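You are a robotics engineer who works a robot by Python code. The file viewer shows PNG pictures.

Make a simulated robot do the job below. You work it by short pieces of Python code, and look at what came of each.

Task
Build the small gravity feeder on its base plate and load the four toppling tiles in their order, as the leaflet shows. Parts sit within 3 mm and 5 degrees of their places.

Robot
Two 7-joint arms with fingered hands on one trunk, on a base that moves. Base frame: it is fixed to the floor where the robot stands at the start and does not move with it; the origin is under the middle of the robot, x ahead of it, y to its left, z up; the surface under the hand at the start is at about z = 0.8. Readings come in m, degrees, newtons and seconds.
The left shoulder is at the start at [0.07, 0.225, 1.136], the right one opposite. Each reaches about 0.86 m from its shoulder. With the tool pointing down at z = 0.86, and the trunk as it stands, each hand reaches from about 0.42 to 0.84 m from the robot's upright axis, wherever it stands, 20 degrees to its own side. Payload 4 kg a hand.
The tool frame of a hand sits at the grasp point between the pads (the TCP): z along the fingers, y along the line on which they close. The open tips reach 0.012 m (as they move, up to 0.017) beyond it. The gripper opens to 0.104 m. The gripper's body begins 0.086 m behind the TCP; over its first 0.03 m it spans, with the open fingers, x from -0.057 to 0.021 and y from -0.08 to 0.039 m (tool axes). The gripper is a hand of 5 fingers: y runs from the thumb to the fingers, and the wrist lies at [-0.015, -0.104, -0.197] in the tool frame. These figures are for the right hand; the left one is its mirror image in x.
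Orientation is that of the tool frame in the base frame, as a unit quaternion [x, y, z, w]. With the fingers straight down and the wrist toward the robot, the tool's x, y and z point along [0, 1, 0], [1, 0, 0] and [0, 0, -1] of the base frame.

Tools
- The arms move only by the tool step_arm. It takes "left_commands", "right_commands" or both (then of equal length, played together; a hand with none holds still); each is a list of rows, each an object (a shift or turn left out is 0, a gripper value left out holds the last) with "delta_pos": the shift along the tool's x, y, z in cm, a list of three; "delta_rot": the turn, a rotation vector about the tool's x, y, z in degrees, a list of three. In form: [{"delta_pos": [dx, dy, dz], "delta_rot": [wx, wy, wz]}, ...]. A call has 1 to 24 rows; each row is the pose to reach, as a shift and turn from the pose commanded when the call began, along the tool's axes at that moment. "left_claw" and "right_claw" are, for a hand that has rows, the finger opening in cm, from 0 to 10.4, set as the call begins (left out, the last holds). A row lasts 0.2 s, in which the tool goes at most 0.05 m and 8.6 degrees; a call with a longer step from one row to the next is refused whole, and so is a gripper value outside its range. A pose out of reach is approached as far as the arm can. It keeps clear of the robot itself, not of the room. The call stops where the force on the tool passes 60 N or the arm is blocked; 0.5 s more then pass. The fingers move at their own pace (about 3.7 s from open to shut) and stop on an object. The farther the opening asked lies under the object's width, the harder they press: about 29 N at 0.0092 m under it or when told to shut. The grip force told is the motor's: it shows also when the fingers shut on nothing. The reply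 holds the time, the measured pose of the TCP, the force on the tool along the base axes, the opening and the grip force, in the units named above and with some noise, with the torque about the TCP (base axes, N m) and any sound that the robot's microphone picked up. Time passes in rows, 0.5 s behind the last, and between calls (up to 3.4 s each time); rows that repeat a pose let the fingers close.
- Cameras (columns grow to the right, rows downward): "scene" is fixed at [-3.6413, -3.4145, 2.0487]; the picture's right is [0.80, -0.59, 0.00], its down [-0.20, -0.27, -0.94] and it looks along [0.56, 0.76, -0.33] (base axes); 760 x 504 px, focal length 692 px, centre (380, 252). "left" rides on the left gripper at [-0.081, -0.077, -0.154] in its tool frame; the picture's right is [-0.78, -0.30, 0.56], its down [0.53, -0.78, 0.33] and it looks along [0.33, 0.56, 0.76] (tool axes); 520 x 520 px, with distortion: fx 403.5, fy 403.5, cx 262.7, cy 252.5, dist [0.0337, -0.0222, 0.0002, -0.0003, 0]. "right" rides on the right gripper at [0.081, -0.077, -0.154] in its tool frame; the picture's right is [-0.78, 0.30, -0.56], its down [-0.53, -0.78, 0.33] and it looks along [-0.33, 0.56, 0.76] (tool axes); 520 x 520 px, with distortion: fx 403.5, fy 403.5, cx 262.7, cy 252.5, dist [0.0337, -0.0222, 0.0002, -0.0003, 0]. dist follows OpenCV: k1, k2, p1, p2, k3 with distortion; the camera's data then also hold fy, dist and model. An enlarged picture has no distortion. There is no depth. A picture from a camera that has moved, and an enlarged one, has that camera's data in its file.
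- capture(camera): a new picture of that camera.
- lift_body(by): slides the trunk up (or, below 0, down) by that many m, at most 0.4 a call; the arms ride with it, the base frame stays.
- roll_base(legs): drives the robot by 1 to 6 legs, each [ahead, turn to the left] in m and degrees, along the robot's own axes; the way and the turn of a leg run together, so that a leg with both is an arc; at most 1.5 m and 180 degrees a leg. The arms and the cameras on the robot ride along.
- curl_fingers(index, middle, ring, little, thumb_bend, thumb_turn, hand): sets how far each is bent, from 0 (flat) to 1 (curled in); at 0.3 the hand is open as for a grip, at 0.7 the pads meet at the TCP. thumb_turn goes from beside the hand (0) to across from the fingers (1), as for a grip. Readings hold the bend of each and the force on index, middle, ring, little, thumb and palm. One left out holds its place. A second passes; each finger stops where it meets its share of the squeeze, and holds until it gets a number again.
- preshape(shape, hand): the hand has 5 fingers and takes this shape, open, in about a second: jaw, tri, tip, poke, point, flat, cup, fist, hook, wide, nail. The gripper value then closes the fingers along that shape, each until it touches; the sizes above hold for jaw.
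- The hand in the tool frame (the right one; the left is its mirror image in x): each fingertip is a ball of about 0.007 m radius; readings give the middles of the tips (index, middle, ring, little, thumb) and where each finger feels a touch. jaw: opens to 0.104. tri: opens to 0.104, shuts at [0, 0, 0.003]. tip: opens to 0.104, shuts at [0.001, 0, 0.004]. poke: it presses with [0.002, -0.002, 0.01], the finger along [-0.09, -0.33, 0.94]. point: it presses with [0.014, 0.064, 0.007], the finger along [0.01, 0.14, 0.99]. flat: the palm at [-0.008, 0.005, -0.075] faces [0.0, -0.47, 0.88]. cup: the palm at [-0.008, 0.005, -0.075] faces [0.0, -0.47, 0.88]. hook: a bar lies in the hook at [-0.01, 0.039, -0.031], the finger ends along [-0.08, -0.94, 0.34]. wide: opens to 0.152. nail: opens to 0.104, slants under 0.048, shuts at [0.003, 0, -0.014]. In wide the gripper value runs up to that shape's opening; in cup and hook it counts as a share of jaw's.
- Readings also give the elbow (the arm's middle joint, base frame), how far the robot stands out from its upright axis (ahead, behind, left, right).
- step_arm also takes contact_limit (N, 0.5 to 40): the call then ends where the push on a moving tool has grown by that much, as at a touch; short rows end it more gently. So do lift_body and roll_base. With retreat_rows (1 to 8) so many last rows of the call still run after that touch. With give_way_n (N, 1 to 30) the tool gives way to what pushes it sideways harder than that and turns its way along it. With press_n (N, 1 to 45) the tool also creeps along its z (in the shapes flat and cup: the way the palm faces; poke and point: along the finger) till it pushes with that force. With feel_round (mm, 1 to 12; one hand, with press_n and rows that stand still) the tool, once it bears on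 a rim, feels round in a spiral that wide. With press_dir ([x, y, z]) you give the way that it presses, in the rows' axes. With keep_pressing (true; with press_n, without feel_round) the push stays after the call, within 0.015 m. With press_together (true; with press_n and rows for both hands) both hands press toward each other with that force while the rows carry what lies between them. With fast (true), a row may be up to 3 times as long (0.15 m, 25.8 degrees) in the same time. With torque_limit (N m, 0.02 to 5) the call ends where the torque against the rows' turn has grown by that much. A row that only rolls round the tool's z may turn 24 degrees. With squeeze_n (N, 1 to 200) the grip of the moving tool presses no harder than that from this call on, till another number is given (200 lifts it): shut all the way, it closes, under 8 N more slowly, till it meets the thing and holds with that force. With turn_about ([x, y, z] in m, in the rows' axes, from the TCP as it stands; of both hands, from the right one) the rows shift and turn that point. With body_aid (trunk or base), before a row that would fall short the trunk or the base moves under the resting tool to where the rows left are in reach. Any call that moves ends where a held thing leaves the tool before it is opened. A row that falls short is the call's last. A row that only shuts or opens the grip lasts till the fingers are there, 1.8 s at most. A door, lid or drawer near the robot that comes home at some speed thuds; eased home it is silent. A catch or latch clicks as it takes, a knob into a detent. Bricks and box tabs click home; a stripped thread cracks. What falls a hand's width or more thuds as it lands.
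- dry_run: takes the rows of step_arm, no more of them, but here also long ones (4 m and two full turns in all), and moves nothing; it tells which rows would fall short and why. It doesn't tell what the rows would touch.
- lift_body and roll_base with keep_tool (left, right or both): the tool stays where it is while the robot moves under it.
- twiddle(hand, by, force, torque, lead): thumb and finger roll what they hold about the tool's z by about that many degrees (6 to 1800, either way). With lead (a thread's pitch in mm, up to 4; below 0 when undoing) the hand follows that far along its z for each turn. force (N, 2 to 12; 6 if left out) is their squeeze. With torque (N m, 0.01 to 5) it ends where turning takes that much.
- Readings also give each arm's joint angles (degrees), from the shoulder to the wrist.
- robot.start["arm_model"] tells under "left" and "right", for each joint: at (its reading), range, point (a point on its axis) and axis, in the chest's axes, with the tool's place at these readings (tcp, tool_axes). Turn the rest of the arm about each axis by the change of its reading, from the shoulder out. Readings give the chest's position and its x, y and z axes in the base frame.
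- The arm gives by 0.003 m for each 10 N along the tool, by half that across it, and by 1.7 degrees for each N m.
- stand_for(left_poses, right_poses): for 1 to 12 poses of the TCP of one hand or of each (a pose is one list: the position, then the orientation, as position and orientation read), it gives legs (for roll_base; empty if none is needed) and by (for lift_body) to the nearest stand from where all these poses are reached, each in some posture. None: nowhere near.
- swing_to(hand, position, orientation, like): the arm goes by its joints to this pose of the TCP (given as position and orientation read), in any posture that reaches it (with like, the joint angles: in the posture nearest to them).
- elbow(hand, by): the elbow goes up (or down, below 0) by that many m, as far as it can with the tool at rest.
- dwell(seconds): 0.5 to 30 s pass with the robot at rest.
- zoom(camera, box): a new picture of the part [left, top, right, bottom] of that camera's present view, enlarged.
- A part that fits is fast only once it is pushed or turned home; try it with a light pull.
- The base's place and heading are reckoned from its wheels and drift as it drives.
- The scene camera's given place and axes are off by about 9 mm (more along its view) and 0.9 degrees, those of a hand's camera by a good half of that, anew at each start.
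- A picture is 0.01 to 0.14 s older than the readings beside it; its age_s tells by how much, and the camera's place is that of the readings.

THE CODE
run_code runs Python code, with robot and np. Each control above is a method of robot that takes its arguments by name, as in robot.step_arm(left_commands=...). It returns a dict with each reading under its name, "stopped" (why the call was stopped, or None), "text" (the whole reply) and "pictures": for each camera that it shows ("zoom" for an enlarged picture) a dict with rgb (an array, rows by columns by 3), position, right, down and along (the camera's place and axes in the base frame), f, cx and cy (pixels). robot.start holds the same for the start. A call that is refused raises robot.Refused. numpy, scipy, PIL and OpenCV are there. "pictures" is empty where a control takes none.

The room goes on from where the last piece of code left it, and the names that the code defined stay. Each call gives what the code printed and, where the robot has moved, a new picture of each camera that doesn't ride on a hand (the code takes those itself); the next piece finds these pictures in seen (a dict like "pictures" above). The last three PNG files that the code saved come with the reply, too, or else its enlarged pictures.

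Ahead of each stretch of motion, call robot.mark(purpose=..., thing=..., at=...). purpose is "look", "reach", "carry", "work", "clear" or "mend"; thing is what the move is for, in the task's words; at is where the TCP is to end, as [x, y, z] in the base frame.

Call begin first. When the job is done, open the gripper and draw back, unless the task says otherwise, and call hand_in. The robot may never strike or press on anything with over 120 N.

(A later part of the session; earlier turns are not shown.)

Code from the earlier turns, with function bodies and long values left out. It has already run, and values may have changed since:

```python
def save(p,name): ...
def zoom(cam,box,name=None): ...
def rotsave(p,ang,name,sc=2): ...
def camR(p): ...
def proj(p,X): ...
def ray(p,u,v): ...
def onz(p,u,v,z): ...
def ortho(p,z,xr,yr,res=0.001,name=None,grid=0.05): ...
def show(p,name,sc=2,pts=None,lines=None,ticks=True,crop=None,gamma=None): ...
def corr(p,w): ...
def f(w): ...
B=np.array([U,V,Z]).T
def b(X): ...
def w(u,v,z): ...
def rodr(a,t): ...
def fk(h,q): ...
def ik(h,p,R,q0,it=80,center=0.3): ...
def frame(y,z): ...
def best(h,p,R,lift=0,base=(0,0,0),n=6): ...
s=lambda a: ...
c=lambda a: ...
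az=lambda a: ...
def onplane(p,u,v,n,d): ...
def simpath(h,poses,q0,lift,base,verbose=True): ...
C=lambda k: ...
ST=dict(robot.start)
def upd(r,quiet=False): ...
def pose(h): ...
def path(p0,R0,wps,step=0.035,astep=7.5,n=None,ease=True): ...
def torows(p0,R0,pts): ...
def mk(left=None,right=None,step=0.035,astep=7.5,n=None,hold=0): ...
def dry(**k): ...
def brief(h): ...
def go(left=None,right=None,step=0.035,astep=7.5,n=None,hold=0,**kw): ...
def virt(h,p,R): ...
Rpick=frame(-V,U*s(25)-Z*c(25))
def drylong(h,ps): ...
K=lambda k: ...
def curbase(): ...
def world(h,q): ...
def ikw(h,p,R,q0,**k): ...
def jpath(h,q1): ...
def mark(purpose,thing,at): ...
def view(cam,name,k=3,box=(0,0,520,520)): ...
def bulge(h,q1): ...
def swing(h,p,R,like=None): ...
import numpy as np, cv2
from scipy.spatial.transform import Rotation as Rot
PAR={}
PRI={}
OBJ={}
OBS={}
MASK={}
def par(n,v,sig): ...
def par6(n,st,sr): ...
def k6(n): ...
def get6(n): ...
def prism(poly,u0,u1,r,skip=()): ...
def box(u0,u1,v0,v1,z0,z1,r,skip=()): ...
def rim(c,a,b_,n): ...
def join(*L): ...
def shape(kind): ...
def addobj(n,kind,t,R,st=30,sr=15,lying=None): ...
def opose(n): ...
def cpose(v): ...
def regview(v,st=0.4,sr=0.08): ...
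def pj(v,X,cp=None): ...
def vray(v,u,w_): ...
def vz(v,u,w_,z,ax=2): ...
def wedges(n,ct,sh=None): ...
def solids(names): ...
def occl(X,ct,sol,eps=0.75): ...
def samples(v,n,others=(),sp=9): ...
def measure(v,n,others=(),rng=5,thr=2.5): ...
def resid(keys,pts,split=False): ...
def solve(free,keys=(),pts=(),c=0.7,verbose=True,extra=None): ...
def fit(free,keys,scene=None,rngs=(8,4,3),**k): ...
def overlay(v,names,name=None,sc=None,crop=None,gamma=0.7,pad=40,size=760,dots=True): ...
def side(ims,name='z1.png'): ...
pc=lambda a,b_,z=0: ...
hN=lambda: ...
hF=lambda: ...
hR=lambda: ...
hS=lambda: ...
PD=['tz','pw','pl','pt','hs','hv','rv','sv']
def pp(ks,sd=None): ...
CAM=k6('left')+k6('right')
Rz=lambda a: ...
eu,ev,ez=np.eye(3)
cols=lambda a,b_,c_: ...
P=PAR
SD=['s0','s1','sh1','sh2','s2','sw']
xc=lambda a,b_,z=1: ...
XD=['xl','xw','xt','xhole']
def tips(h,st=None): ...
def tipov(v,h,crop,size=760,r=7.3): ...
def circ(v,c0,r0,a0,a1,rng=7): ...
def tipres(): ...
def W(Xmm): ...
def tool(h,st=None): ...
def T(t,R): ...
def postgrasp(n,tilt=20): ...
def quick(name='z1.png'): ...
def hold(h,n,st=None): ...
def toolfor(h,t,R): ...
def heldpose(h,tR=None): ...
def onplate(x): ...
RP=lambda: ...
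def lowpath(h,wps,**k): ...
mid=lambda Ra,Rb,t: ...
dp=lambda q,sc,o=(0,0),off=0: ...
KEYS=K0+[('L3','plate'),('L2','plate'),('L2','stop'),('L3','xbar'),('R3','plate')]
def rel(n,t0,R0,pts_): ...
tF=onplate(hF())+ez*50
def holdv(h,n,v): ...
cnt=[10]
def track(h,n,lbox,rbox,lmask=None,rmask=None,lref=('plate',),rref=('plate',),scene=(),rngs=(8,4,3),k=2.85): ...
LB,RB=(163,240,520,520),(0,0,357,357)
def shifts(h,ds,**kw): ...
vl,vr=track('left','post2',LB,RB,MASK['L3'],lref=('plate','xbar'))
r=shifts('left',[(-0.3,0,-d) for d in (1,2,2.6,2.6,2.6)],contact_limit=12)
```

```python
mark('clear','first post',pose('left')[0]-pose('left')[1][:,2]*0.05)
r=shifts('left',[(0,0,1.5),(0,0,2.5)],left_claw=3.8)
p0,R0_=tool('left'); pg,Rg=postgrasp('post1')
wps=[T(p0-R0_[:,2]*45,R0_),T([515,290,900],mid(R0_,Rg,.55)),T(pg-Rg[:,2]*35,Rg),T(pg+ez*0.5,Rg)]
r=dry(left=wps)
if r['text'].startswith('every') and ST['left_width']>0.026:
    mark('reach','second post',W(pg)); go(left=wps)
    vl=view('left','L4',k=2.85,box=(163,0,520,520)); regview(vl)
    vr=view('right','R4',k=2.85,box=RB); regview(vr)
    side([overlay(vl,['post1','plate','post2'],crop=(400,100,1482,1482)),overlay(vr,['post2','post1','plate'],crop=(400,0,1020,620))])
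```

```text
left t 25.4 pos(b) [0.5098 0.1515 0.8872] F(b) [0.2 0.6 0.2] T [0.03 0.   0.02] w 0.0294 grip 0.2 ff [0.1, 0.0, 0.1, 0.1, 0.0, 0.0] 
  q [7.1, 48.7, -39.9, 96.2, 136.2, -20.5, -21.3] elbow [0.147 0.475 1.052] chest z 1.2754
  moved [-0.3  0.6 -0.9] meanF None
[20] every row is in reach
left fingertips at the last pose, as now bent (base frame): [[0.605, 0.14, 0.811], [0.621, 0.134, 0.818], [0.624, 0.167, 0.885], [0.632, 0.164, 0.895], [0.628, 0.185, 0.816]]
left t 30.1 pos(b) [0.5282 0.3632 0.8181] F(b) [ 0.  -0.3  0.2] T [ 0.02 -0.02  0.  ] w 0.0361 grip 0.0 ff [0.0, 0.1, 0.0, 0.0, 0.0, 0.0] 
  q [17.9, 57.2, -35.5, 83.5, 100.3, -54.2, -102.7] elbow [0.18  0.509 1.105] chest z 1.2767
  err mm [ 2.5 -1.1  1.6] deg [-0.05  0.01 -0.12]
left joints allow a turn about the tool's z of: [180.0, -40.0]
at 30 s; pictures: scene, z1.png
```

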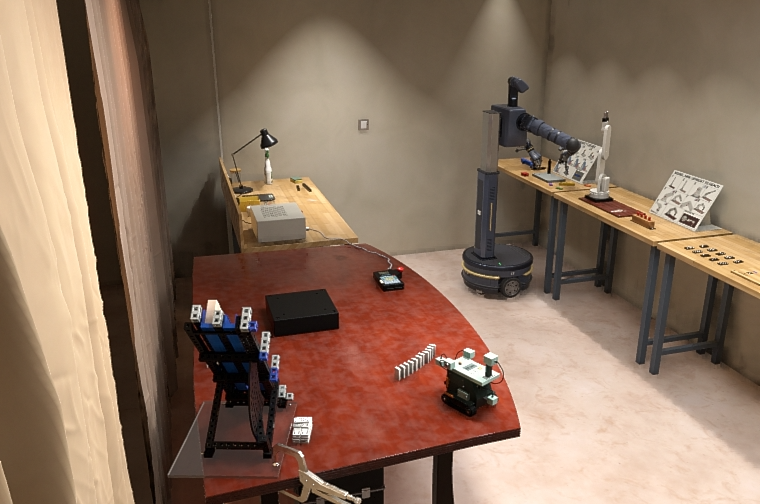

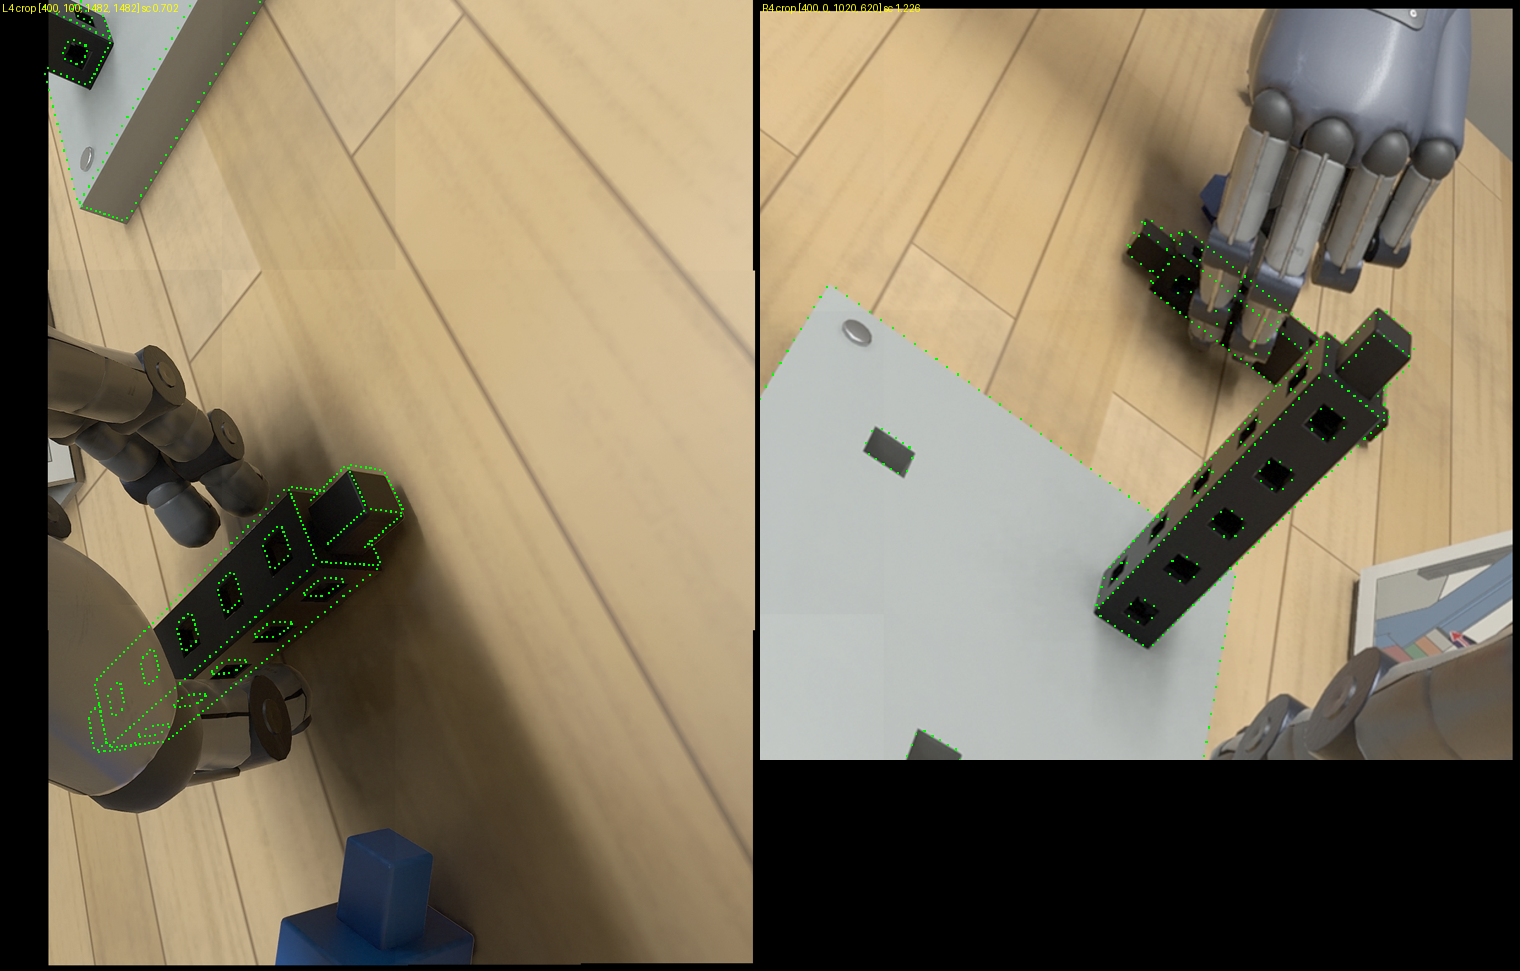

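```python
r=go(left=[T(pg,Rg)],hold=5,left_claw=0.9)
print(ST['left_fingertips'],ST.get('left_touch'))
if 0.013<ST['left_width']<0.021 and ST['left_grip_force']>10:
    hold('left','post1')
    tN=onplate(hN())+ez*50
    ph,Rh=toolfor('left',tN+ez*22,RP()); p0,R0_=tool('left')
    wps=[T(p0+ez*35,R0_),T([455,265,925],mid(R0_,Rh,.55)),T(ph+ez*15,Rh),T(ph,Rh)]
    lowpath('left',wps); r=dry(left=wps)
    if r['text'].startswith('every'):
        mark('carry','second post',W(ph-ez*22)); go(left=wps,hold=1)
        vl,vr=track('left','post1',LB,RB,MASK['L3'],lref=('plate','xbar'),scene=('post2',),rngs=(12,8,4,3))
        rel('post1',tN,RP(),[(0,0,-65),(0,0,20)])
        side([overlay(vl,['post1','plate','post2','xbar'],crop=(460,460,1482,1482)),overlay(vr,['post2','post1','plate'],crop=(400,0,1020,620))])
```

```text
left t 31.7 pos(b) [0.524  0.3643 0.8154] F(b) [ 0.1  0.  -0.2] T [-0.01  0.01 -0.01] w 0.0147 grip 19.7 ff [9.8, 10.7, 0.0, 0.1, 20.5, 0.0] 
  q [17.4, 57.4, -35.4, 83.7, 100.5, -53.8, -103.0] elbow [0.176 0.511 1.102] chest z 1.2767
  err mm [-1.7  0.  -0.6] deg [-0.05  0.01 -0.12]
left joints allow a turn about the tool's z of: [180.0, -40.0]
[[-0.0084, 0.0152, 0.0041], [0.0078, 0.015, 0.0037], [0.0242, -0.0072, -0.0638], [0.0358, -0.0067, -0.069], [0.0005, -0.0131, 0.0023]] [[-0.0083, 0.0112, 0.0033], [0.0076, 0.011, 0.0036], None, None, [-0.0003, -0.0087, 0.0019]]
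[[597, 376, 819], [595, 377, 839], [589, 376, 847], [580, 372, 853], [568, 364, 858], [570, 355, 860], [554, 342, 860], [538, 329, 859], [523, 314, 858], [508, 299, 855], [495, 284, 851], [483, 264, 847], [471, 241, 845], [459, 216, 842], [449, 192, 841], [439, 170, 840], [431, 152, 841], [425, 141, 842], [425, 152, 827]]
[19] every row is in reach
left fingertips at the last pose, as now bent (base frame): [[0.469, -0.016, 0.921], [0.471, -0.011, 0.905], [0.474, 0.062, 0.913], [0.477, 0.07, 0.904], [0.443, -0.001, 0.914]]
left t 36.0 pos(b) [0.4308 0.1517 0.9145] F(b) [-0.6  0.3  0.3] T [-0.04 -0.    0.02] w 0.0152 grip 19.7 ff [9.3, 8.4, 0.0, 0.1, 17.6, 0.1] 
  q [-10.8, 55.5, -30.4, 112.2, 137.7, -15.2, -25.1] elbow [0.086 0.502 1.081] chest z 1.2764
  err mm [ 0.3 -0.2  0. ] deg [-0.03  0.13  0.05]
left joints allow a turn about the tool's z of: [170.0, -10.0]
L13/plate n123 0.14 L13/xbar n120 0.18 
R13/plate n213 0.06 
L13/post1 n139 0.34 R13/post1 n141 0.30 
post1 rot err deg [-0.91  0.27 -0.7 ] ('at', (0, 0, -65), array([ 0.07, -0.5 , 23.03])) ('at', (0, 0, 20), array([ 0.48,  0.84, 23.02]))
at 36 s; pictures: scene, z1.png
```

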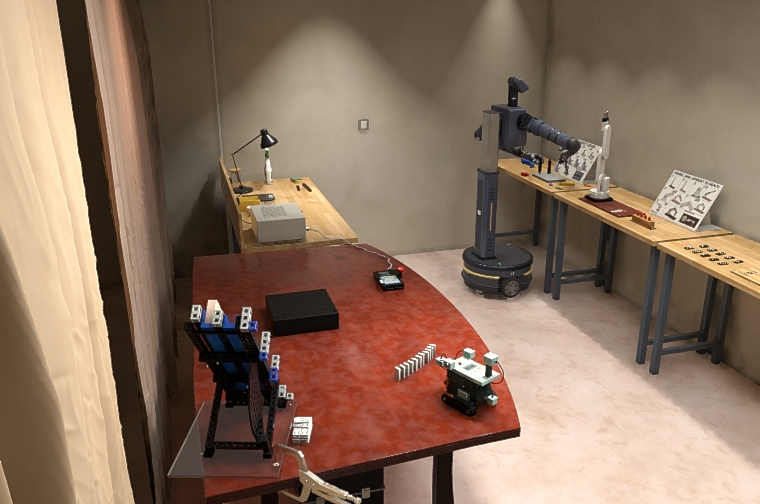

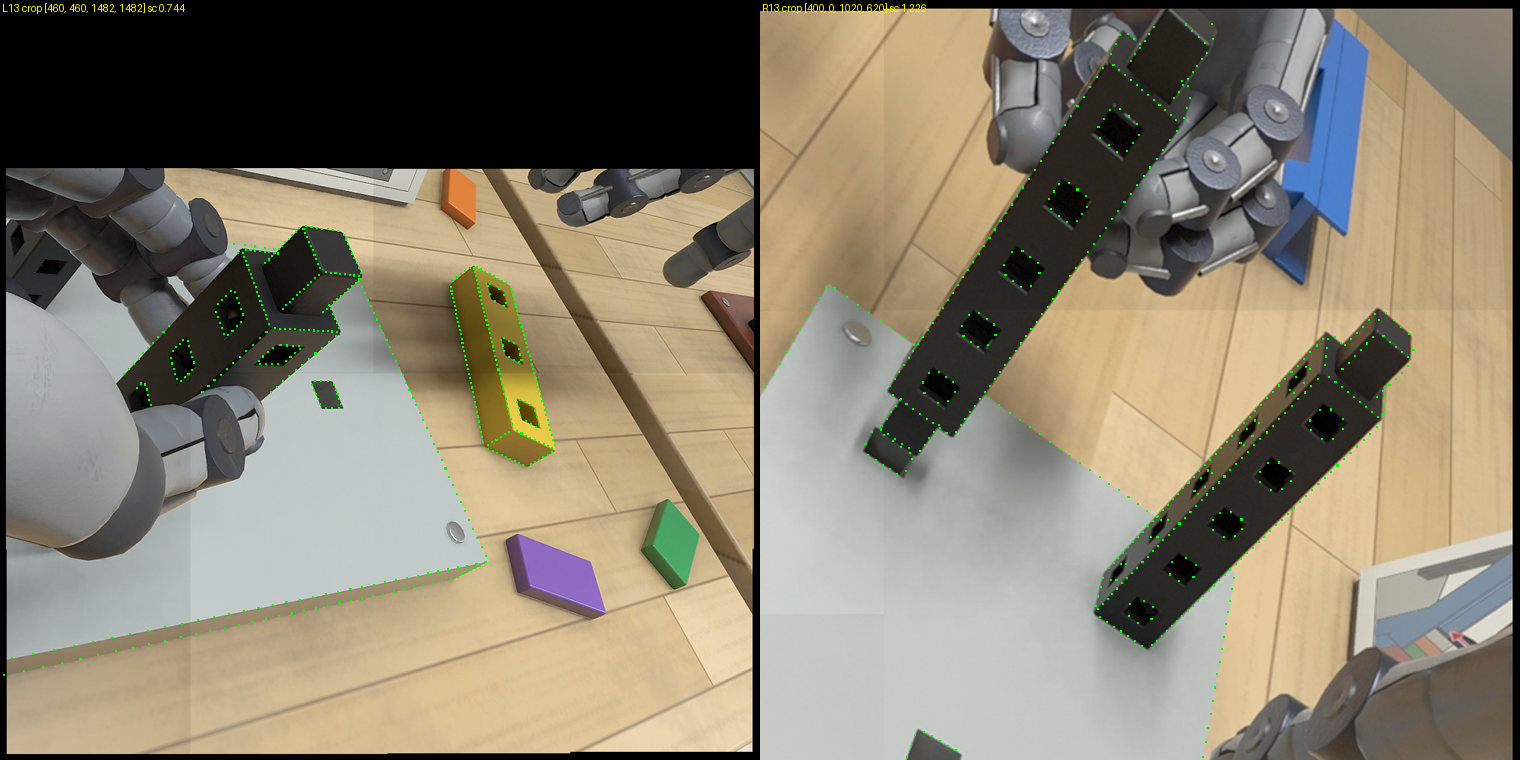

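```python
def insert(h,n,t0,R0,hs,axis=ez,**kw):
    hold(h,n); p,R=pose(h)
    r=upd(robot.step_arm(**{h+'_commands':torows(p,R,[T(*toolfor(h,t0+axis*d,R0)) for d in hs])},**kw)); brief(h); print('  moved',(1000*b(pose(h)[0]-p)).round(1),'meanF',b(r[h+'_mean force']).round(1) if h+'_mean force' in r else None)
    for l in r['text'].split('\n'):
        if not l.startswith(('left','right','t:','trunk','robot x','stands','chest')): print(l)
    return r
r=insert('left','post1',tN,RP(),[20,18,16.8,15.7,14.5,13,11,8,5,2.5,0.5,-1,-2.2],contact_limit=5)
vl,vr=track('left','post1',LB,RB,MASK['L3'],lref=('plate','xbar'),scene=('post2',))
rel('post1',tN,RP(),[(0,0,-65),(0,0,20)])
side([overlay(vl,['post1','plate'],crop=(560,720,1160,1320),size=500),overlay(vr,['post2','post1','plate'],crop=(400,0,1020,620),size=500)])
```

```text
STOPPED: stopped in row 13 (left hand): the force on the tool changed by as much as was asked; the commanded pose now lies on the row's line, as far along as the tool got
left t 39.4 pos(b) [0.4309 0.152  0.8907] F(b) [0.3 0.7 2.3] T [0.   0.   0.03] w 0.0155 grip 19.2 ff [9.9, 8.1, 0.0, 0.1, 17.9, 0.0] 
  q [-11.5, 52.3, -30.1, 108.9, 136.0, -16.4, -27.3] elbow [0.082 0.489 1.067] chest z 1.2764
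  moved [  0.1   0.4 -23.8] meanF None
stopped in row 13 (left hand): the force on the tool changed by as much as was asked; the commanded pose now lies on the row's line, as far along as the tool got
L14/plate n147 0.13 L14/xbar n120 0.19 
R14/plate n207 0.06 
L14/post1 n142 0.31 R14/post1 n125 0.28 
post1 rot err deg [-0.06 -0.05 -0.27] ('at', (0, 0, -65), array([0.23, 0.14, 0.21])) ('at', (0, 0, 20), array([0.15, 0.22, 0.21]))
at 39 s; pictures: scene, z1.png
```

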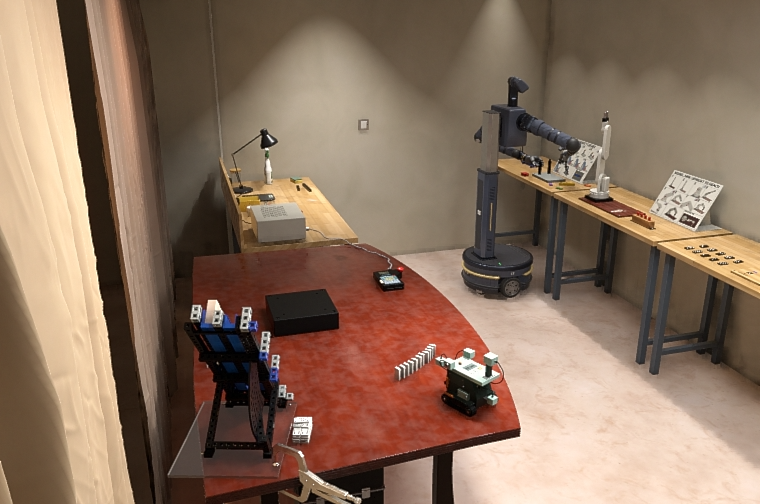

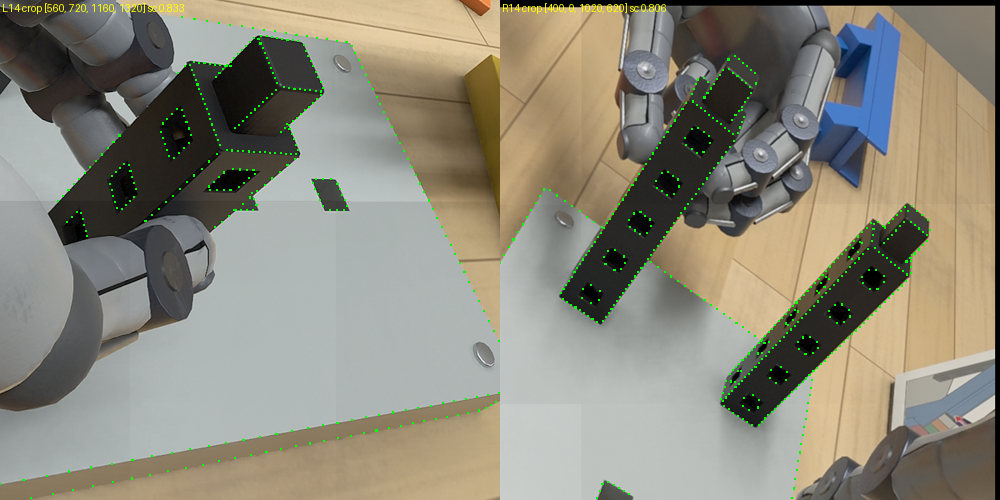

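```python
def vproj(h,t,R,X): return proj(virt(h,*T(t,R)),np.array([W(x) for x in X])).round().astype(int).tolist()
def stopgrasp(beta=47,hz=24):
    t,R=opose('stop'); Rg=frame(-R[:,1],-R[:,2]*s(beta)-ez*c(beta)); p=t+R[:,2]*hz; p[2]=817.5; return p,Rg
ps,Rs_=stopgrasp()
p0,R0_=tool('left'); Rm=B.T@Rpick
X=[(430,146,935),(510,145,935),(430,146,820),(510,145,820),(414,146,965),(526,146,965),(395,195,820),(395,-45,820),(345,215,820)]
for t,R in [((400,320,900),mid(R0_,Rm,.5)),((400,330,900),mid(R0_,Rm,.75)),((400,330,900),Rm),((380,320,880),frame(B.T@az(-50)-ez*0.0,B.T@az(-20)*s(35)-ez*c(35)))]:
    t=np.array(t,float); print(1000*b(virt('left',*T(t,R))['position']).round(3),vproj('left',t,R,X))
Rlook=mid(R0_,Rm,.6); plook=np.array([390,320,895.])
hold('left','stop',dict(left_position=W(ps),left_orientation=Rot.from_matrix(B@Rs_).as_quat())); psp,Rsp=toolfor('left',onplate(hS()),RP())
drylong('left',[T(p0-R0_[:,2]*50,R0_),T(plook,Rlook),T(ps-Rs_[:,2]*50,Rs_),T(ps,Rs_),T(ps+ez*60,Rs_),T([340,60,900],mid(Rs_,Rsp,.5)),T(psp+ez*40,Rsp),T(psp,Rsp)]);
t,R=opose('xbar'); Rx=frame(R[:,1],-ez); px=t.copy(); px[2]=814
hold('right','xbar',dict(right_position=W(px),right_orientation=Rot.from_matrix(B@Rx).as_quat())); tX=onplate((0,P['hv'],110)); pxp,Rxp=toolfor('right',tX,RP())
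drylong('right',[T(px,Rx),T(pxp+ez*30,Rxp),T(pxp,Rxp)]); print(vproj('right',pxp+ez*22,Rxp,X),vproj('left',plook,Rlook,X))
```

```text
[ 294.  402. 1035.] [[342, 97], [253, 106], [369, 226], [291, 219], [355, 48], [224, 72], [389, 271], [465, 120], [455, 304]]
[ 276.  405. 1023.] [[232, 76], [166, 129], [326, 172], [259, 205], [216, 28], [125, 115], [361, 200], [360, 32], [430, 194]]
[ 262.  407. 1005.] [[127, 123], [102, 201], [261, 156], [223, 218], [86, 92], [60, 210], [302, 163], [224, 17], [353, 124]]
[205. 360. 943.] [[256, 69], [222, 126], [383, 155], [328, 191], [225, 27], [187, 118], [400, 188], [462, -31], [458, 183]]
every row is in reach
left 
every row is in reach
right 
[[170, 295], [297, 370], [106, 337], [202, 387], [165, 256], [360, 376], [96, 254], [-218, 730], [46, 195]] [[283, 82], [203, 111], [342, 202], [268, 212], [283, 32], [167, 84], [367, 241], [418, 79], [433, 259]]
at 39 s; pictures: scene
```

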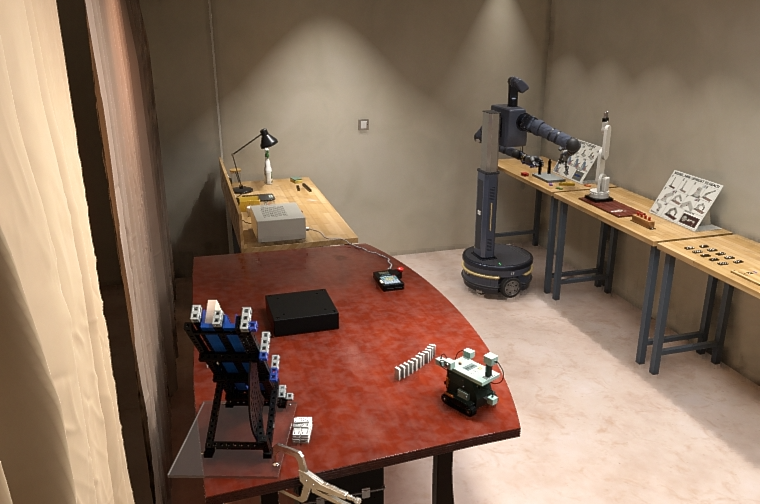

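```python
mark('clear','second post',W(plook))
r=shifts('left',[(0,0,.5),(0,0,.7)],left_claw=3.8)
mark('reach','crossbar',W(px))
upd(robot.preshape(shape='tri',hand='right'))
p0,R0_=tool('left')
lw=[T(p0-R0_[:,2]*50,R0_),T(plook,Rlook)]; rw=[T(px+ez*45,Rx),T(px+ez*1,Rx)]
r=dry(left=lw,right=rw)
if r['text'].startswith('every') and ST['left_width']>0.03:
    go(left=lw,right=rw,right_claw=4.8); print(ST['right_fingertips'])
    vL5=view('left','L5',k=2.85,box=(163,0,520,357)); regview(vL5)
    vR5=view('right','R5',k=2.85,box=(0,0,357,520)); regview(vR5)
    side([overlay(vL5,['post1','plate','post2','stop'],crop=(460,0,1482,1022)),overlay(vR5,['post2','post1','plate','xbar'],crop=(0,0,1482,1482))])
```

```text
left t 41.1 pos(b) [0.4311 0.1514 0.891 ] F(b) [ 0.6 -0.2 -0.1] T [-0.02  0.02  0.  ] w 0.038 grip 0.1 ff [0.0, 0.1, 0.1, 0.0, 0.0, 0.1] 
  q [-11.5, 52.4, -30.1, 109.1, 136.0, -16.3, -27.1] elbow [0.08  0.493 1.066] chest z 1.2764
  moved [ 0.2 -0.7  0.3] meanF None
[13, 13] every row is in reach
left fingertips at the last pose, as now bent (base frame): [[0.472, 0.141, 0.903], [0.488, 0.144, 0.9], [0.503, 0.199, 0.94], [0.514, 0.204, 0.944], [0.468, 0.191, 0.884]]
right fingertips at the last pose, as now bent (base frame): [[0.449, -0.256, 0.813], [0.462, -0.268, 0.812], [0.427, -0.327, 0.867], [0.435, -0.336, 0.872], [0.374, -0.346, 0.814]]
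left t 45.0 pos(b) [0.3883 0.3195 0.8952] F(b) [-0.5  0.1  0.6] T [-0.01  0.02  0.02] w 0.038 grip 0.1 ff [0.0, 0.0, 0.0, 0.0, 0.0, 0.0] 
  q [-30.9, 67.0, 3.2, 108.0, 124.2, -46.6, -75.6] elbow [0.055 0.539 1.157] chest z 1.2766
  err mm [-1.7 -0.5  0.2] deg [ 0.2  -0.51  0.51]
right t 45.0 pos(b) [ 0.4937 -0.1428  0.8158] F(b) [-0.6 -0.6 -0.4] T [0.03 0.   0.  ] w 0.0477 grip 0.1 ff [0.0, 0.0, 0.0, 0.0, 0.0, 0.0] 
  q [49.9, 54.6, -87.0, 102.6, 72.3, -31.1, -20.0] elbow [ 0.289 -0.465  1.146] chest z 1.2766
  err mm [-0.5  1.5  0.8] deg [-0.   -0.11  0.26]
left joints allow a turn about the tool's z of: [150.0, -30.0]
right joints allow a turn about the tool's z of: [130.0, -180.0]
[[0.0091, 0.0309, 0.0042], [-0.0087, 0.0323, 0.0036], [-0.0249, -0.008, -0.0548], [-0.0357, -0.008, -0.0618], [-0.0001, -0.0319, 0.003]]
at 45 s; pictures: scene, z1.png
```

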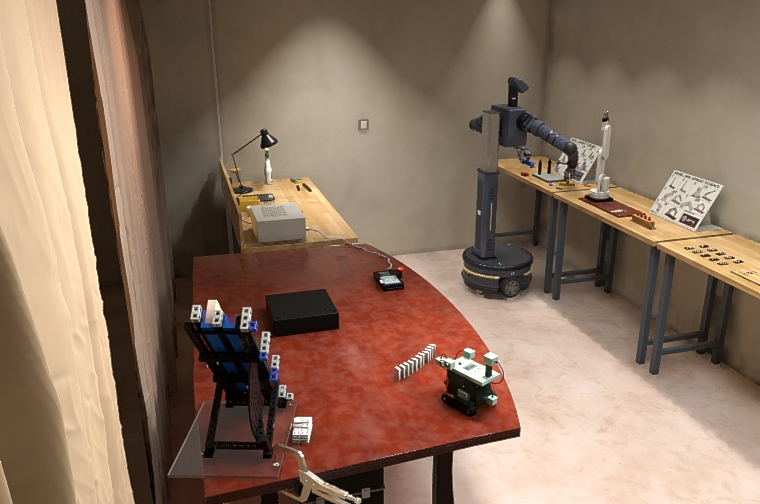

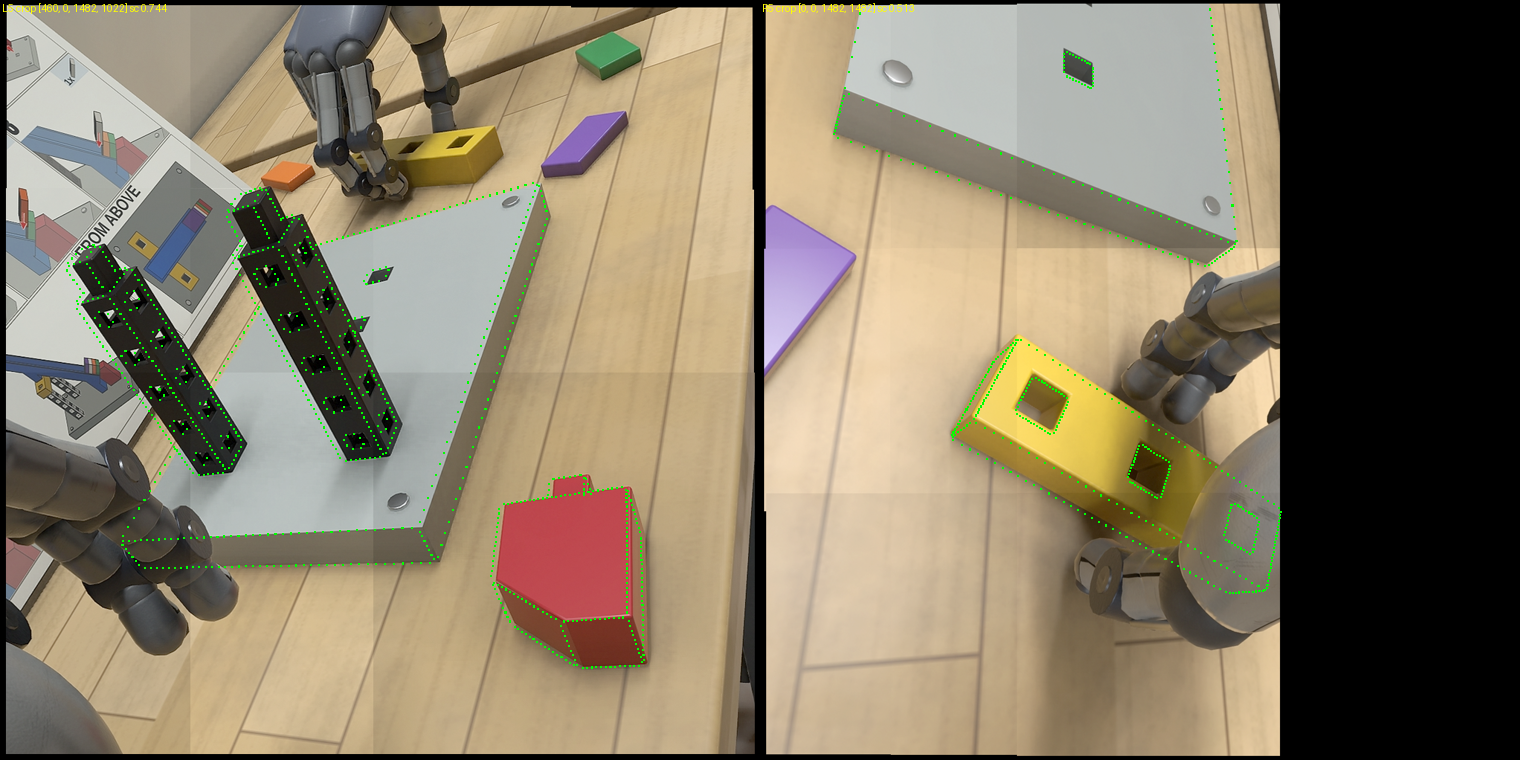

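```python
MASK['L5']=[dp([(0,425),(120,430),(150,480),(200,500),(243,590),(235,620),(185,660),(120,640),(0,530)],.744,(460,0))]
MASK['R5']=[dp([(1280,420),(1220,465),(1175,540),(1165,565),(1100,532),(1070,560),(1085,615),(1200,655),(1400,655),(1400,420)],.513,(0,0),760)]
for vn in ['L1','R1','Rc','L2','L3','R3','L5','R5','L13']:
    for i in range(6): PRI['%s.%d'%(vn,i)]=(0,0.5 if i<3 else 0.15)
fit(k6('L5')+k6('R5'),[('L5','plate'),('L5','stop'),('R5','plate'),('R5','xbar')],scene=['plate','post1','post2','stop','xbar'],rngs=(8,4,3))
KEYS=[k for k in KEYS if k[1]!='post1']+[('L5','plate'),('L5','stop'),('R5','plate'),('R5','xbar'),('L13','plate'),('L13','xbar')]
ALL=CAM+sum([k6(n) for n in ['plate','stop','xbar','L1','R1','Rc','L2','L3','R3','L5','R5','L13']],[])+PD+['hole','bev']+SD+XD
sd=solve(ALL,KEYS,extra=tipres); pp(CAM+PD+XD+SD+['bev'],sd); print(opose('plate')[0])
tN=onplate(hN())+ez*50; tF=onplate(hF())+ez*50
addobj('post1','post',tN,RP(),st=.3,sr=[.1,.1,1]); addobj('post2','post',tF,RP(),st=.3,sr=[.1,.1,1])
fit(k6('post1')+k6('post2'),[('L5','post1'),('L5','post2')],rngs=(4,3))
rel('post1',tN,RP(),[(0,0,-50),(0,0,65)]);rel('post2',tF,RP(),[(0,0,-50),(0,0,65)])
OBJ['xbar0']=dict(OBJ['xbar'])
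for i in range(6): PAR['xbar0.%d'%i]=PAR['xbar.%d'%i]; PRI['xbar0.%d'%i]=PRI['xbar.%d'%i]
for k in list(OBS):
    if k[1]=='xbar': OBS[(k[0],'xbar0')]=OBS[k]
KEYS=[(a,'xbar0' if n=='xbar' else n) for a,n in KEYS]
t,R=opose('xbar'); Rx=frame(R[:,1],-ez); px=t.copy(); px[2]=814.5
r=go(right=[T(px,Rx)],hold=5,right_claw=1.8); print(ST['right_fingertips'],ST.get('right_touch'))
if 0.023<ST['right_width']<0.032 and ST['right_grip_force']>10:
    hold('right','xbar'); tX=onplate((0,P['hv'],110)); ph,Rh=toolfor('right',tX+ez*23,RP()); p0,R0_=tool('right')
    wps=[T(p0+ez*50,R0_),T([478,10,955],mid(R0_,Rh,.7)),T(ph+[0,-25,14],Rh),T(ph,Rh)]
    lowpath('right',wps); r=dry(right=wps)
    if r['text'].startswith('every'):
        mark('carry','crossbar',W(ph-ez*23)); go(right=wps,hold=1)
        vl,vr=track('right','xbar',(120,0,477,357),(0,163,357,520),MASK['L5'],MASK['R5'],lref=('plate','post1','post2','stop'),rref=('plate','post1'),rngs=(12,8,4,3))
        rel('xbar',tX,RP(),[(-40,0,-10),(40,0,-10)])
        side([overlay(vl,['post1','plate','post2','xbar'],crop=(400,0,1000,600)),overlay(vr,['post2','post1','plate','xbar'],crop=(0,460,1022,1482))])
```

```text
L5/plate n201 0.12 L5/stop n132 0.24 R5/plate n144 0.13 R5/xbar n180 0.42 
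L1/plate n273 0.05 R1/plate n244 0.07 L1/stop n158 0.23 R1/stop n73 0.15 L1/xbar n90 0.20 R1/xbar n144 0.18 Rc/xbar n92 0.32 Rc/plate n44 0.15 L3/plate n102 0.13 L2/plate n111 0.09 L2/stop n151 0.24 L3/xbar n149 0.18 R3/plate n230 0.05 L5/plate n201 0.10 L5/stop n132 0.22 R5/plate n144 0.11 R5/xbar n180 0.24 L13/plate n123 0.13 L13/xbar n120 0.20 
left.0 2.80(0.31), left.1 -2.51(0.31), left.2 -8.05(0.42), left.3 0.08(0.07), left.4 -0.18(0.07), left.5 -0.24(0.08), right.0 0.43(0.43), right.1 1.80(0.41), right.2 -0.78(0.38), right.3 -0.42(0.09), right.4 0.04(0.08), right.5 0.24(0.08), tz 799.90(0.25), pw 149.98(0.05), pl 240.01(0.05), pt 19.72(0.04), hs 40.03(0.05), hv 70.05(0.11), rv -21.94(0.11), sv -65.98(0.08), xl 111.75(0.14), xw 29.83(0.09), xt 19.55(0.09), xhole 12.96(0.05), s0 19.89(0.10), s1 19.90(0.10), sh1 33.98(0.16), sh2 52.30(0.14), s2 -1.74(0.16), sw 23.59(0.10), bev 0.43(0.13)
[470.1002  75.8754 819.6239]
L5/post1 n191 0.19 L5/post2 n159 0.36 
post1 rot err deg [ 0.04 -0.03  1.23] ('at', (0, 0, -50), array([-0.15, -0.05,  0.06])) ('at', (0, 0, 65), array([-0.2 , -0.14,  0.06]))
post2 rot err deg [ 0.04 -0.01  0.3 ] ('at', (0, 0, -50), array([-0.04, -0.16,  0.12])) ('at', (0, 0, 65), array([-0.06, -0.25,  0.12]))
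right t 46.7 pos(b) [ 0.4942 -0.1452  0.8143] F(b) [ 0.4 -0.7  0. ] T [ 0.01 -0.01 -0.01] w 0.0219 grip 16.5 ff [10.5, 10.1, 0.1, 0.1, 20.6, 0.0] 
  q [49.7, 54.7, -86.9, 102.4, 72.1, -30.8, -19.6] elbow [ 0.287 -0.467  1.142] chest z 1.2766
  err mm [-0.  -1.  -0.2] deg [-0.   -0.11 -0.08]
right joints allow a turn about the tool's z of: [130.0, -180.0]
[[0.0087, 0.0182, 0.0036], [-0.0082, 0.019, 0.0035], [-0.0239, -0.0065, -0.0619], [-0.0361, -0.0061, -0.0686], [0.0002, -0.0199, 0.0019]] [[0.0096, 0.0136, 0.0045], [-0.0086, 0.0152, 0.0036], None, None, [0.0003, -0.0166, 0.0021]]
at 47 s; pictures: scene
```

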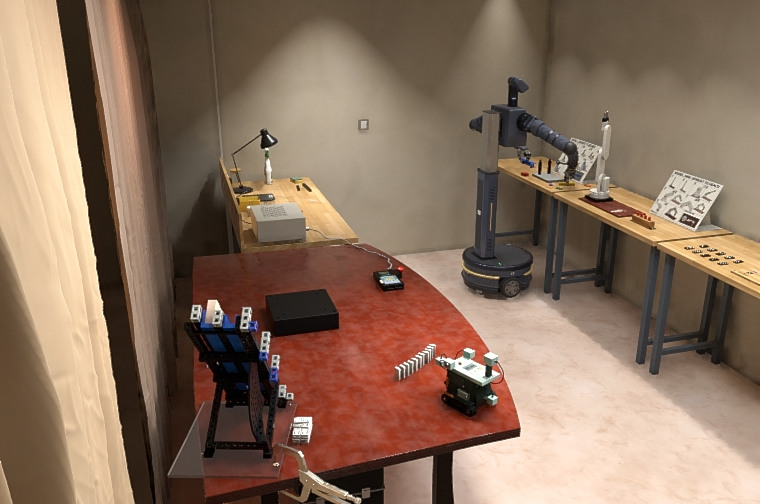

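```python
hold('right','xbar'); tX=onplate((0,P['hv'],110)); ph,Rh=toolfor('right',tX+ez*23,RP()); p0,R0_=tool('right')
wps=[T(p0+ez*50,R0_),T([478,10,955],mid(R0_,Rh,.7)),T(ph+[0,-25,14],Rh),T(ph,Rh)]
lowpath('right',wps); r=dry(right=wps)
if r['text'].startswith('every'):
    mark('carry','crossbar',W(ph-ez*23)); go(right=wps,hold=1)
    vl,vr=track('right','xbar',(120,0,477,357),(0,163,357,520),MASK['L5'],MASK['R5'],lref=('plate','post1','post2','stop'),rref=('plate','post1'),rngs=(12,8,4,3))
    rel('xbar',tX,RP(),[(-40,0,-10),(40,0,-10)])
    side([overlay(vl,['post1','plate','post2','xbar'],crop=(400,0,1000,600)),overlay(vr,['post2','post1','plate','xbar'],crop=(0,460,1022,1482))])
```

```text
[[437, -135, 819], [437, -135, 850], [435, -128, 873], [432, -107, 894], [429, -75, 912], [425, -40, 927], [421, -7, 938], [419, 23, 945], [417, 55, 952], [415, 87, 956], [414, 117, 953], [415, 131, 943]]
[12] every row is in reach
right fingertips at the last pose, as now bent (base frame): [[0.492, -0.005, 0.953], [0.508, -0.01, 0.953], [0.515, -0.041, 1.02], [0.525, -0.045, 1.025], [0.487, -0.044, 0.955]]
right t 49.8 pos(b) [0.4727 0.1444 0.9566] F(b) [ 0.2 -0.3 -0.4] T [-0.01 -0.01 -0.01] w 0.0237 grip 19.1 ff [9.2, 8.3, 0.1, 0.0, 17.6, 0.0] 
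  q [68.1, 14.0, -85.5, 96.0, 73.8, -54.2, -8.2] elbow [ 0.43  -0.266  1.158] chest z 1.2753
  err mm [ 1.7 -0.6 -0.7] deg [ 0.17  0.25 -0.26]
right joints allow a turn about the tool's z of: [150.0, -110.0]
L15/plate n200 0.08 L15/post1 n190 0.22 L15/post2 n146 0.35 L15/stop n136 0.23 
R15/plate n66 0.20 R15/post1 n158 0.42 
L15/xbar n149 0.37 R15/xbar n179 0.48 
xbar rot err deg [-0.31 -0.37  0.64] ('at', (-40, 0, -10), array([ 2.1 , -2.51, 23.01])) ('at', (40, 0, -10), array([ 2.1 , -1.62, 23.53]))
at 50 s; pictures: scene, z1.png
```

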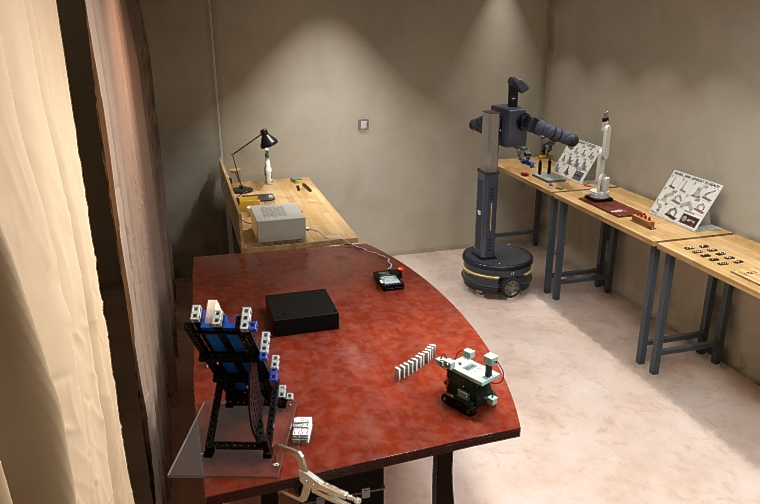

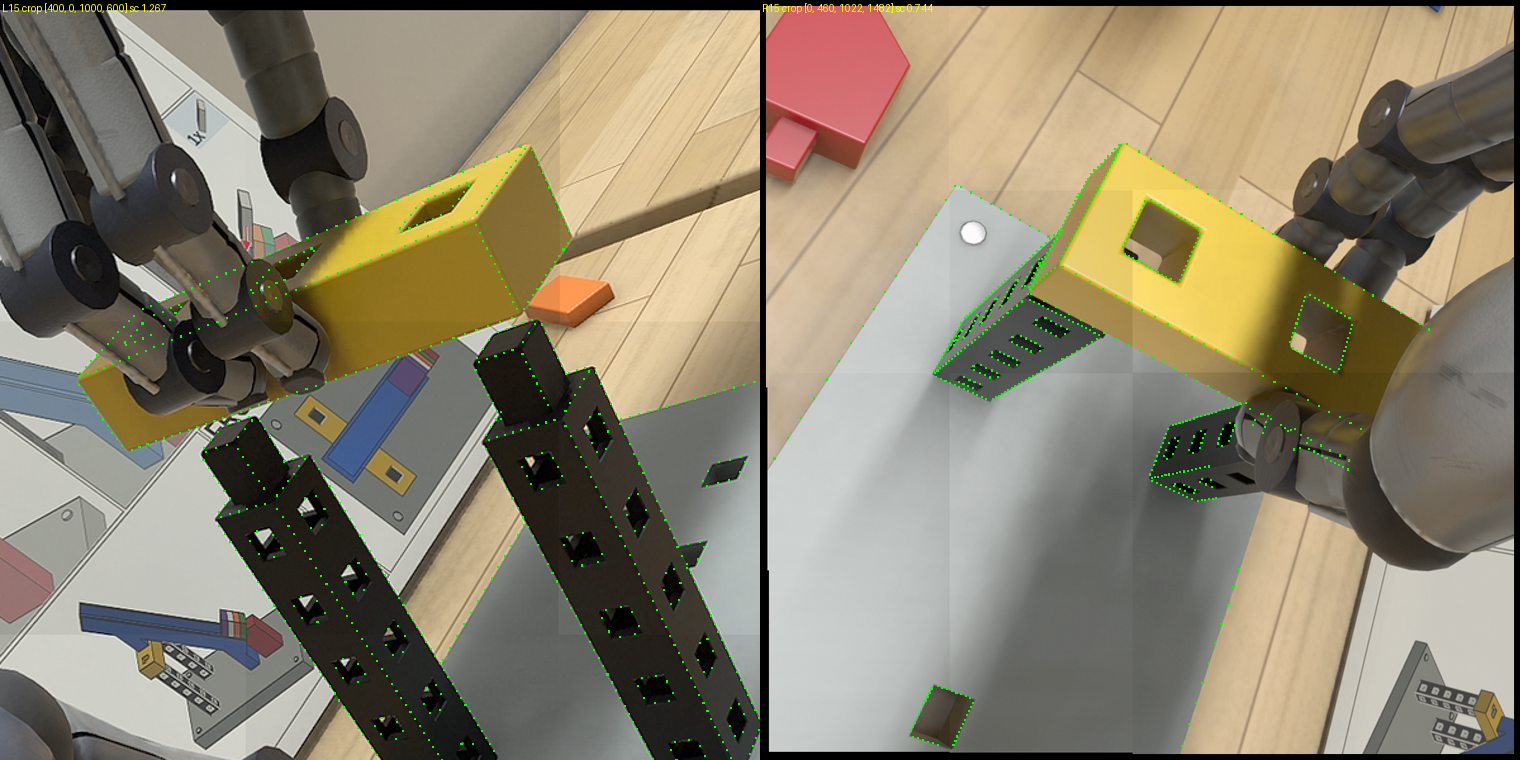

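```python
tX2=tX+[-0.1,-0.15,0]
r=insert('right','xbar',tX2,RP(),[20,17.5,17])
MLx=MASK['L5']+[dp([(0,0),(100,0),(215,170),(335,340),(330,395),(230,415),(130,410),(0,290)],1.267,(400,8))]
vl,vr=track('right','xbar',(120,0,477,357),(0,163,357,520),MLx,MASK['R5'],lref=('plate','post1','post2','stop'),rref=('plate','post1','stop'))
rel('xbar',tX2,RP(),[(-40,0,-10),(40,0,-10)])
side([overlay(vl,['post1','plate','post2','xbar'],crop=(400,0,1000,600),size=500),overlay(vr,['post2','post1','plate','xbar'],crop=(0,460,1022,1482),size=500)])
```

```text
right t 50.7 pos(b) [0.4711 0.1472 0.9497] F(b) [-0.3 -0.5 -0.9] T [ 0.01 -0.01  0.  ] w 0.0234 grip 18.2 ff [8.7, 7.9, 0.0, 0.0, 16.7, 0.0] 
  q [67.3, 13.7, -85.8, 95.6, 73.2, -53.6, -7.7] elbow [ 0.427 -0.266  1.152] chest z 1.2753
  moved [-1.7  2.8 -6.9] meanF None
L16/plate n200 0.08 L16/post1 n179 0.20 L16/post2 n137 0.33 L16/stop n134 0.21 
R16/plate n56 0.22 R16/post1 n153 0.40 R16/stop n73 0.35 
L16/xbar n125 0.36 R16/xbar n179 0.33 
xbar rot err deg [-0.   -0.05 -0.11] ('at', (-40, 0, -10), array([-0.01,  0.79, 16.5 ])) ('at', (40, 0, -10), array([-0.01,  0.64, 16.58]))
at 51 s; pictures: scene, z1.png
```

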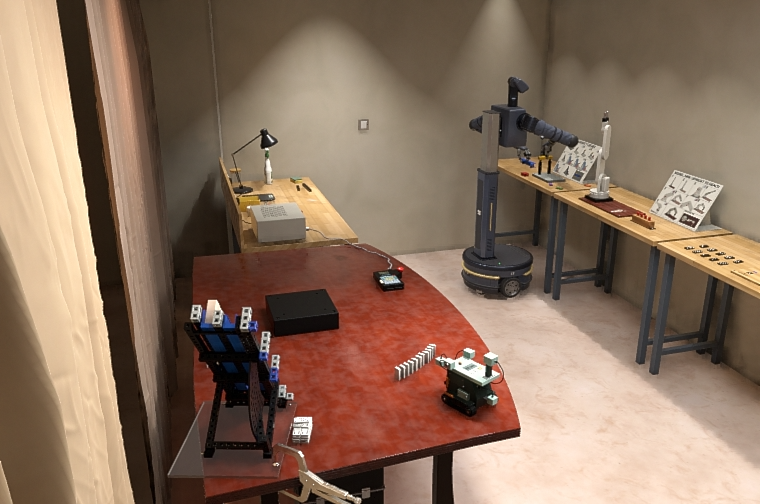

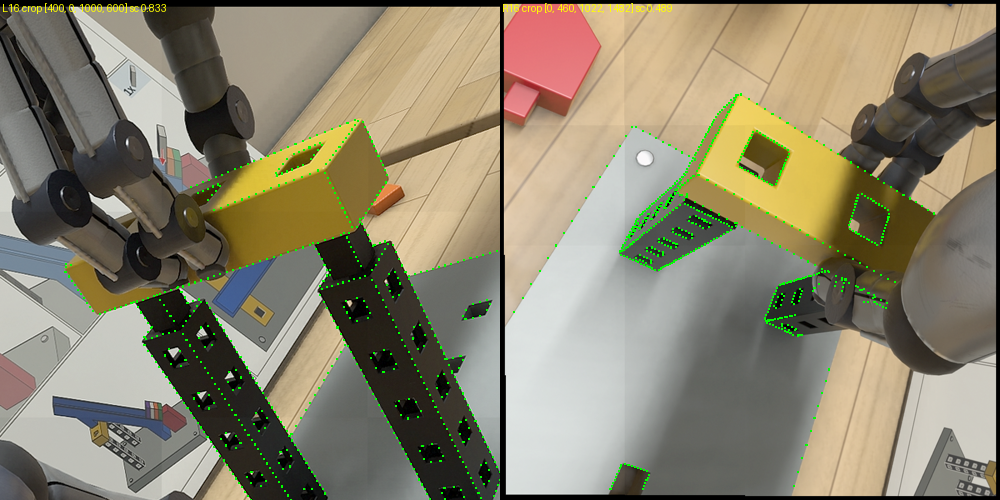

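```python
r=insert('right','xbar',tX2,RP(),[16.2,15.5,14.5,13.3,12,10,7.5,5,2.5,0.5,-1,-2.2],contact_limit=5)
vl,vr=track('right','xbar',(120,0,477,357),(0,163,357,520),[m+[8,16] for m in MLx],MASK['R5'],lref=('plate','post1','post2','stop'),rref=('plate','post1','stop'))
rel('xbar',tX,RP(),[(-40,0,-10),(40,0,-10)])
side([overlay(vl,['post1','plate','post2','xbar'],crop=(400,0,1000,600),size=500),overlay(vr,['post2','post1','plate','xbar'],crop=(0,460,1022,1482),size=500)])
```

```text
right t 53.3 pos(b) [0.4714 0.1469 0.9335] F(b) [ 0.9 -0.4  4.7] T [-0.02 -0.01 -0.02] w 0.0239 grip 18.2 ff [8.8, 7.9, 0.0, 0.0, 17.0, 0.1] 
  q [66.3, 13.7, -87.5, 94.4, 72.5, -51.5, -8.4] elbow [ 0.424 -0.263  1.144] chest z 1.2757
  moved [  0.3  -0.3 -16.2] meanF None
L17/plate n200 0.08 L17/post1 n151 0.26 L17/post2 n115 0.34 L17/stop n133 0.23 
R17/plate n50 0.43 R17/post1 n131 0.37 R17/stop n77 0.38 
L17/xbar n124 0.38 R17/xbar n178 0.30 
xbar rot err deg [ 0.15 -0.09 -0.72] ('at', (-40, 0, -10), array([-0.27,  0.4 , -0.08])) ('at', (40, 0, -10), array([-0.28, -0.6 ,  0.04]))
at 53 s; pictures: scene, z1.png
```

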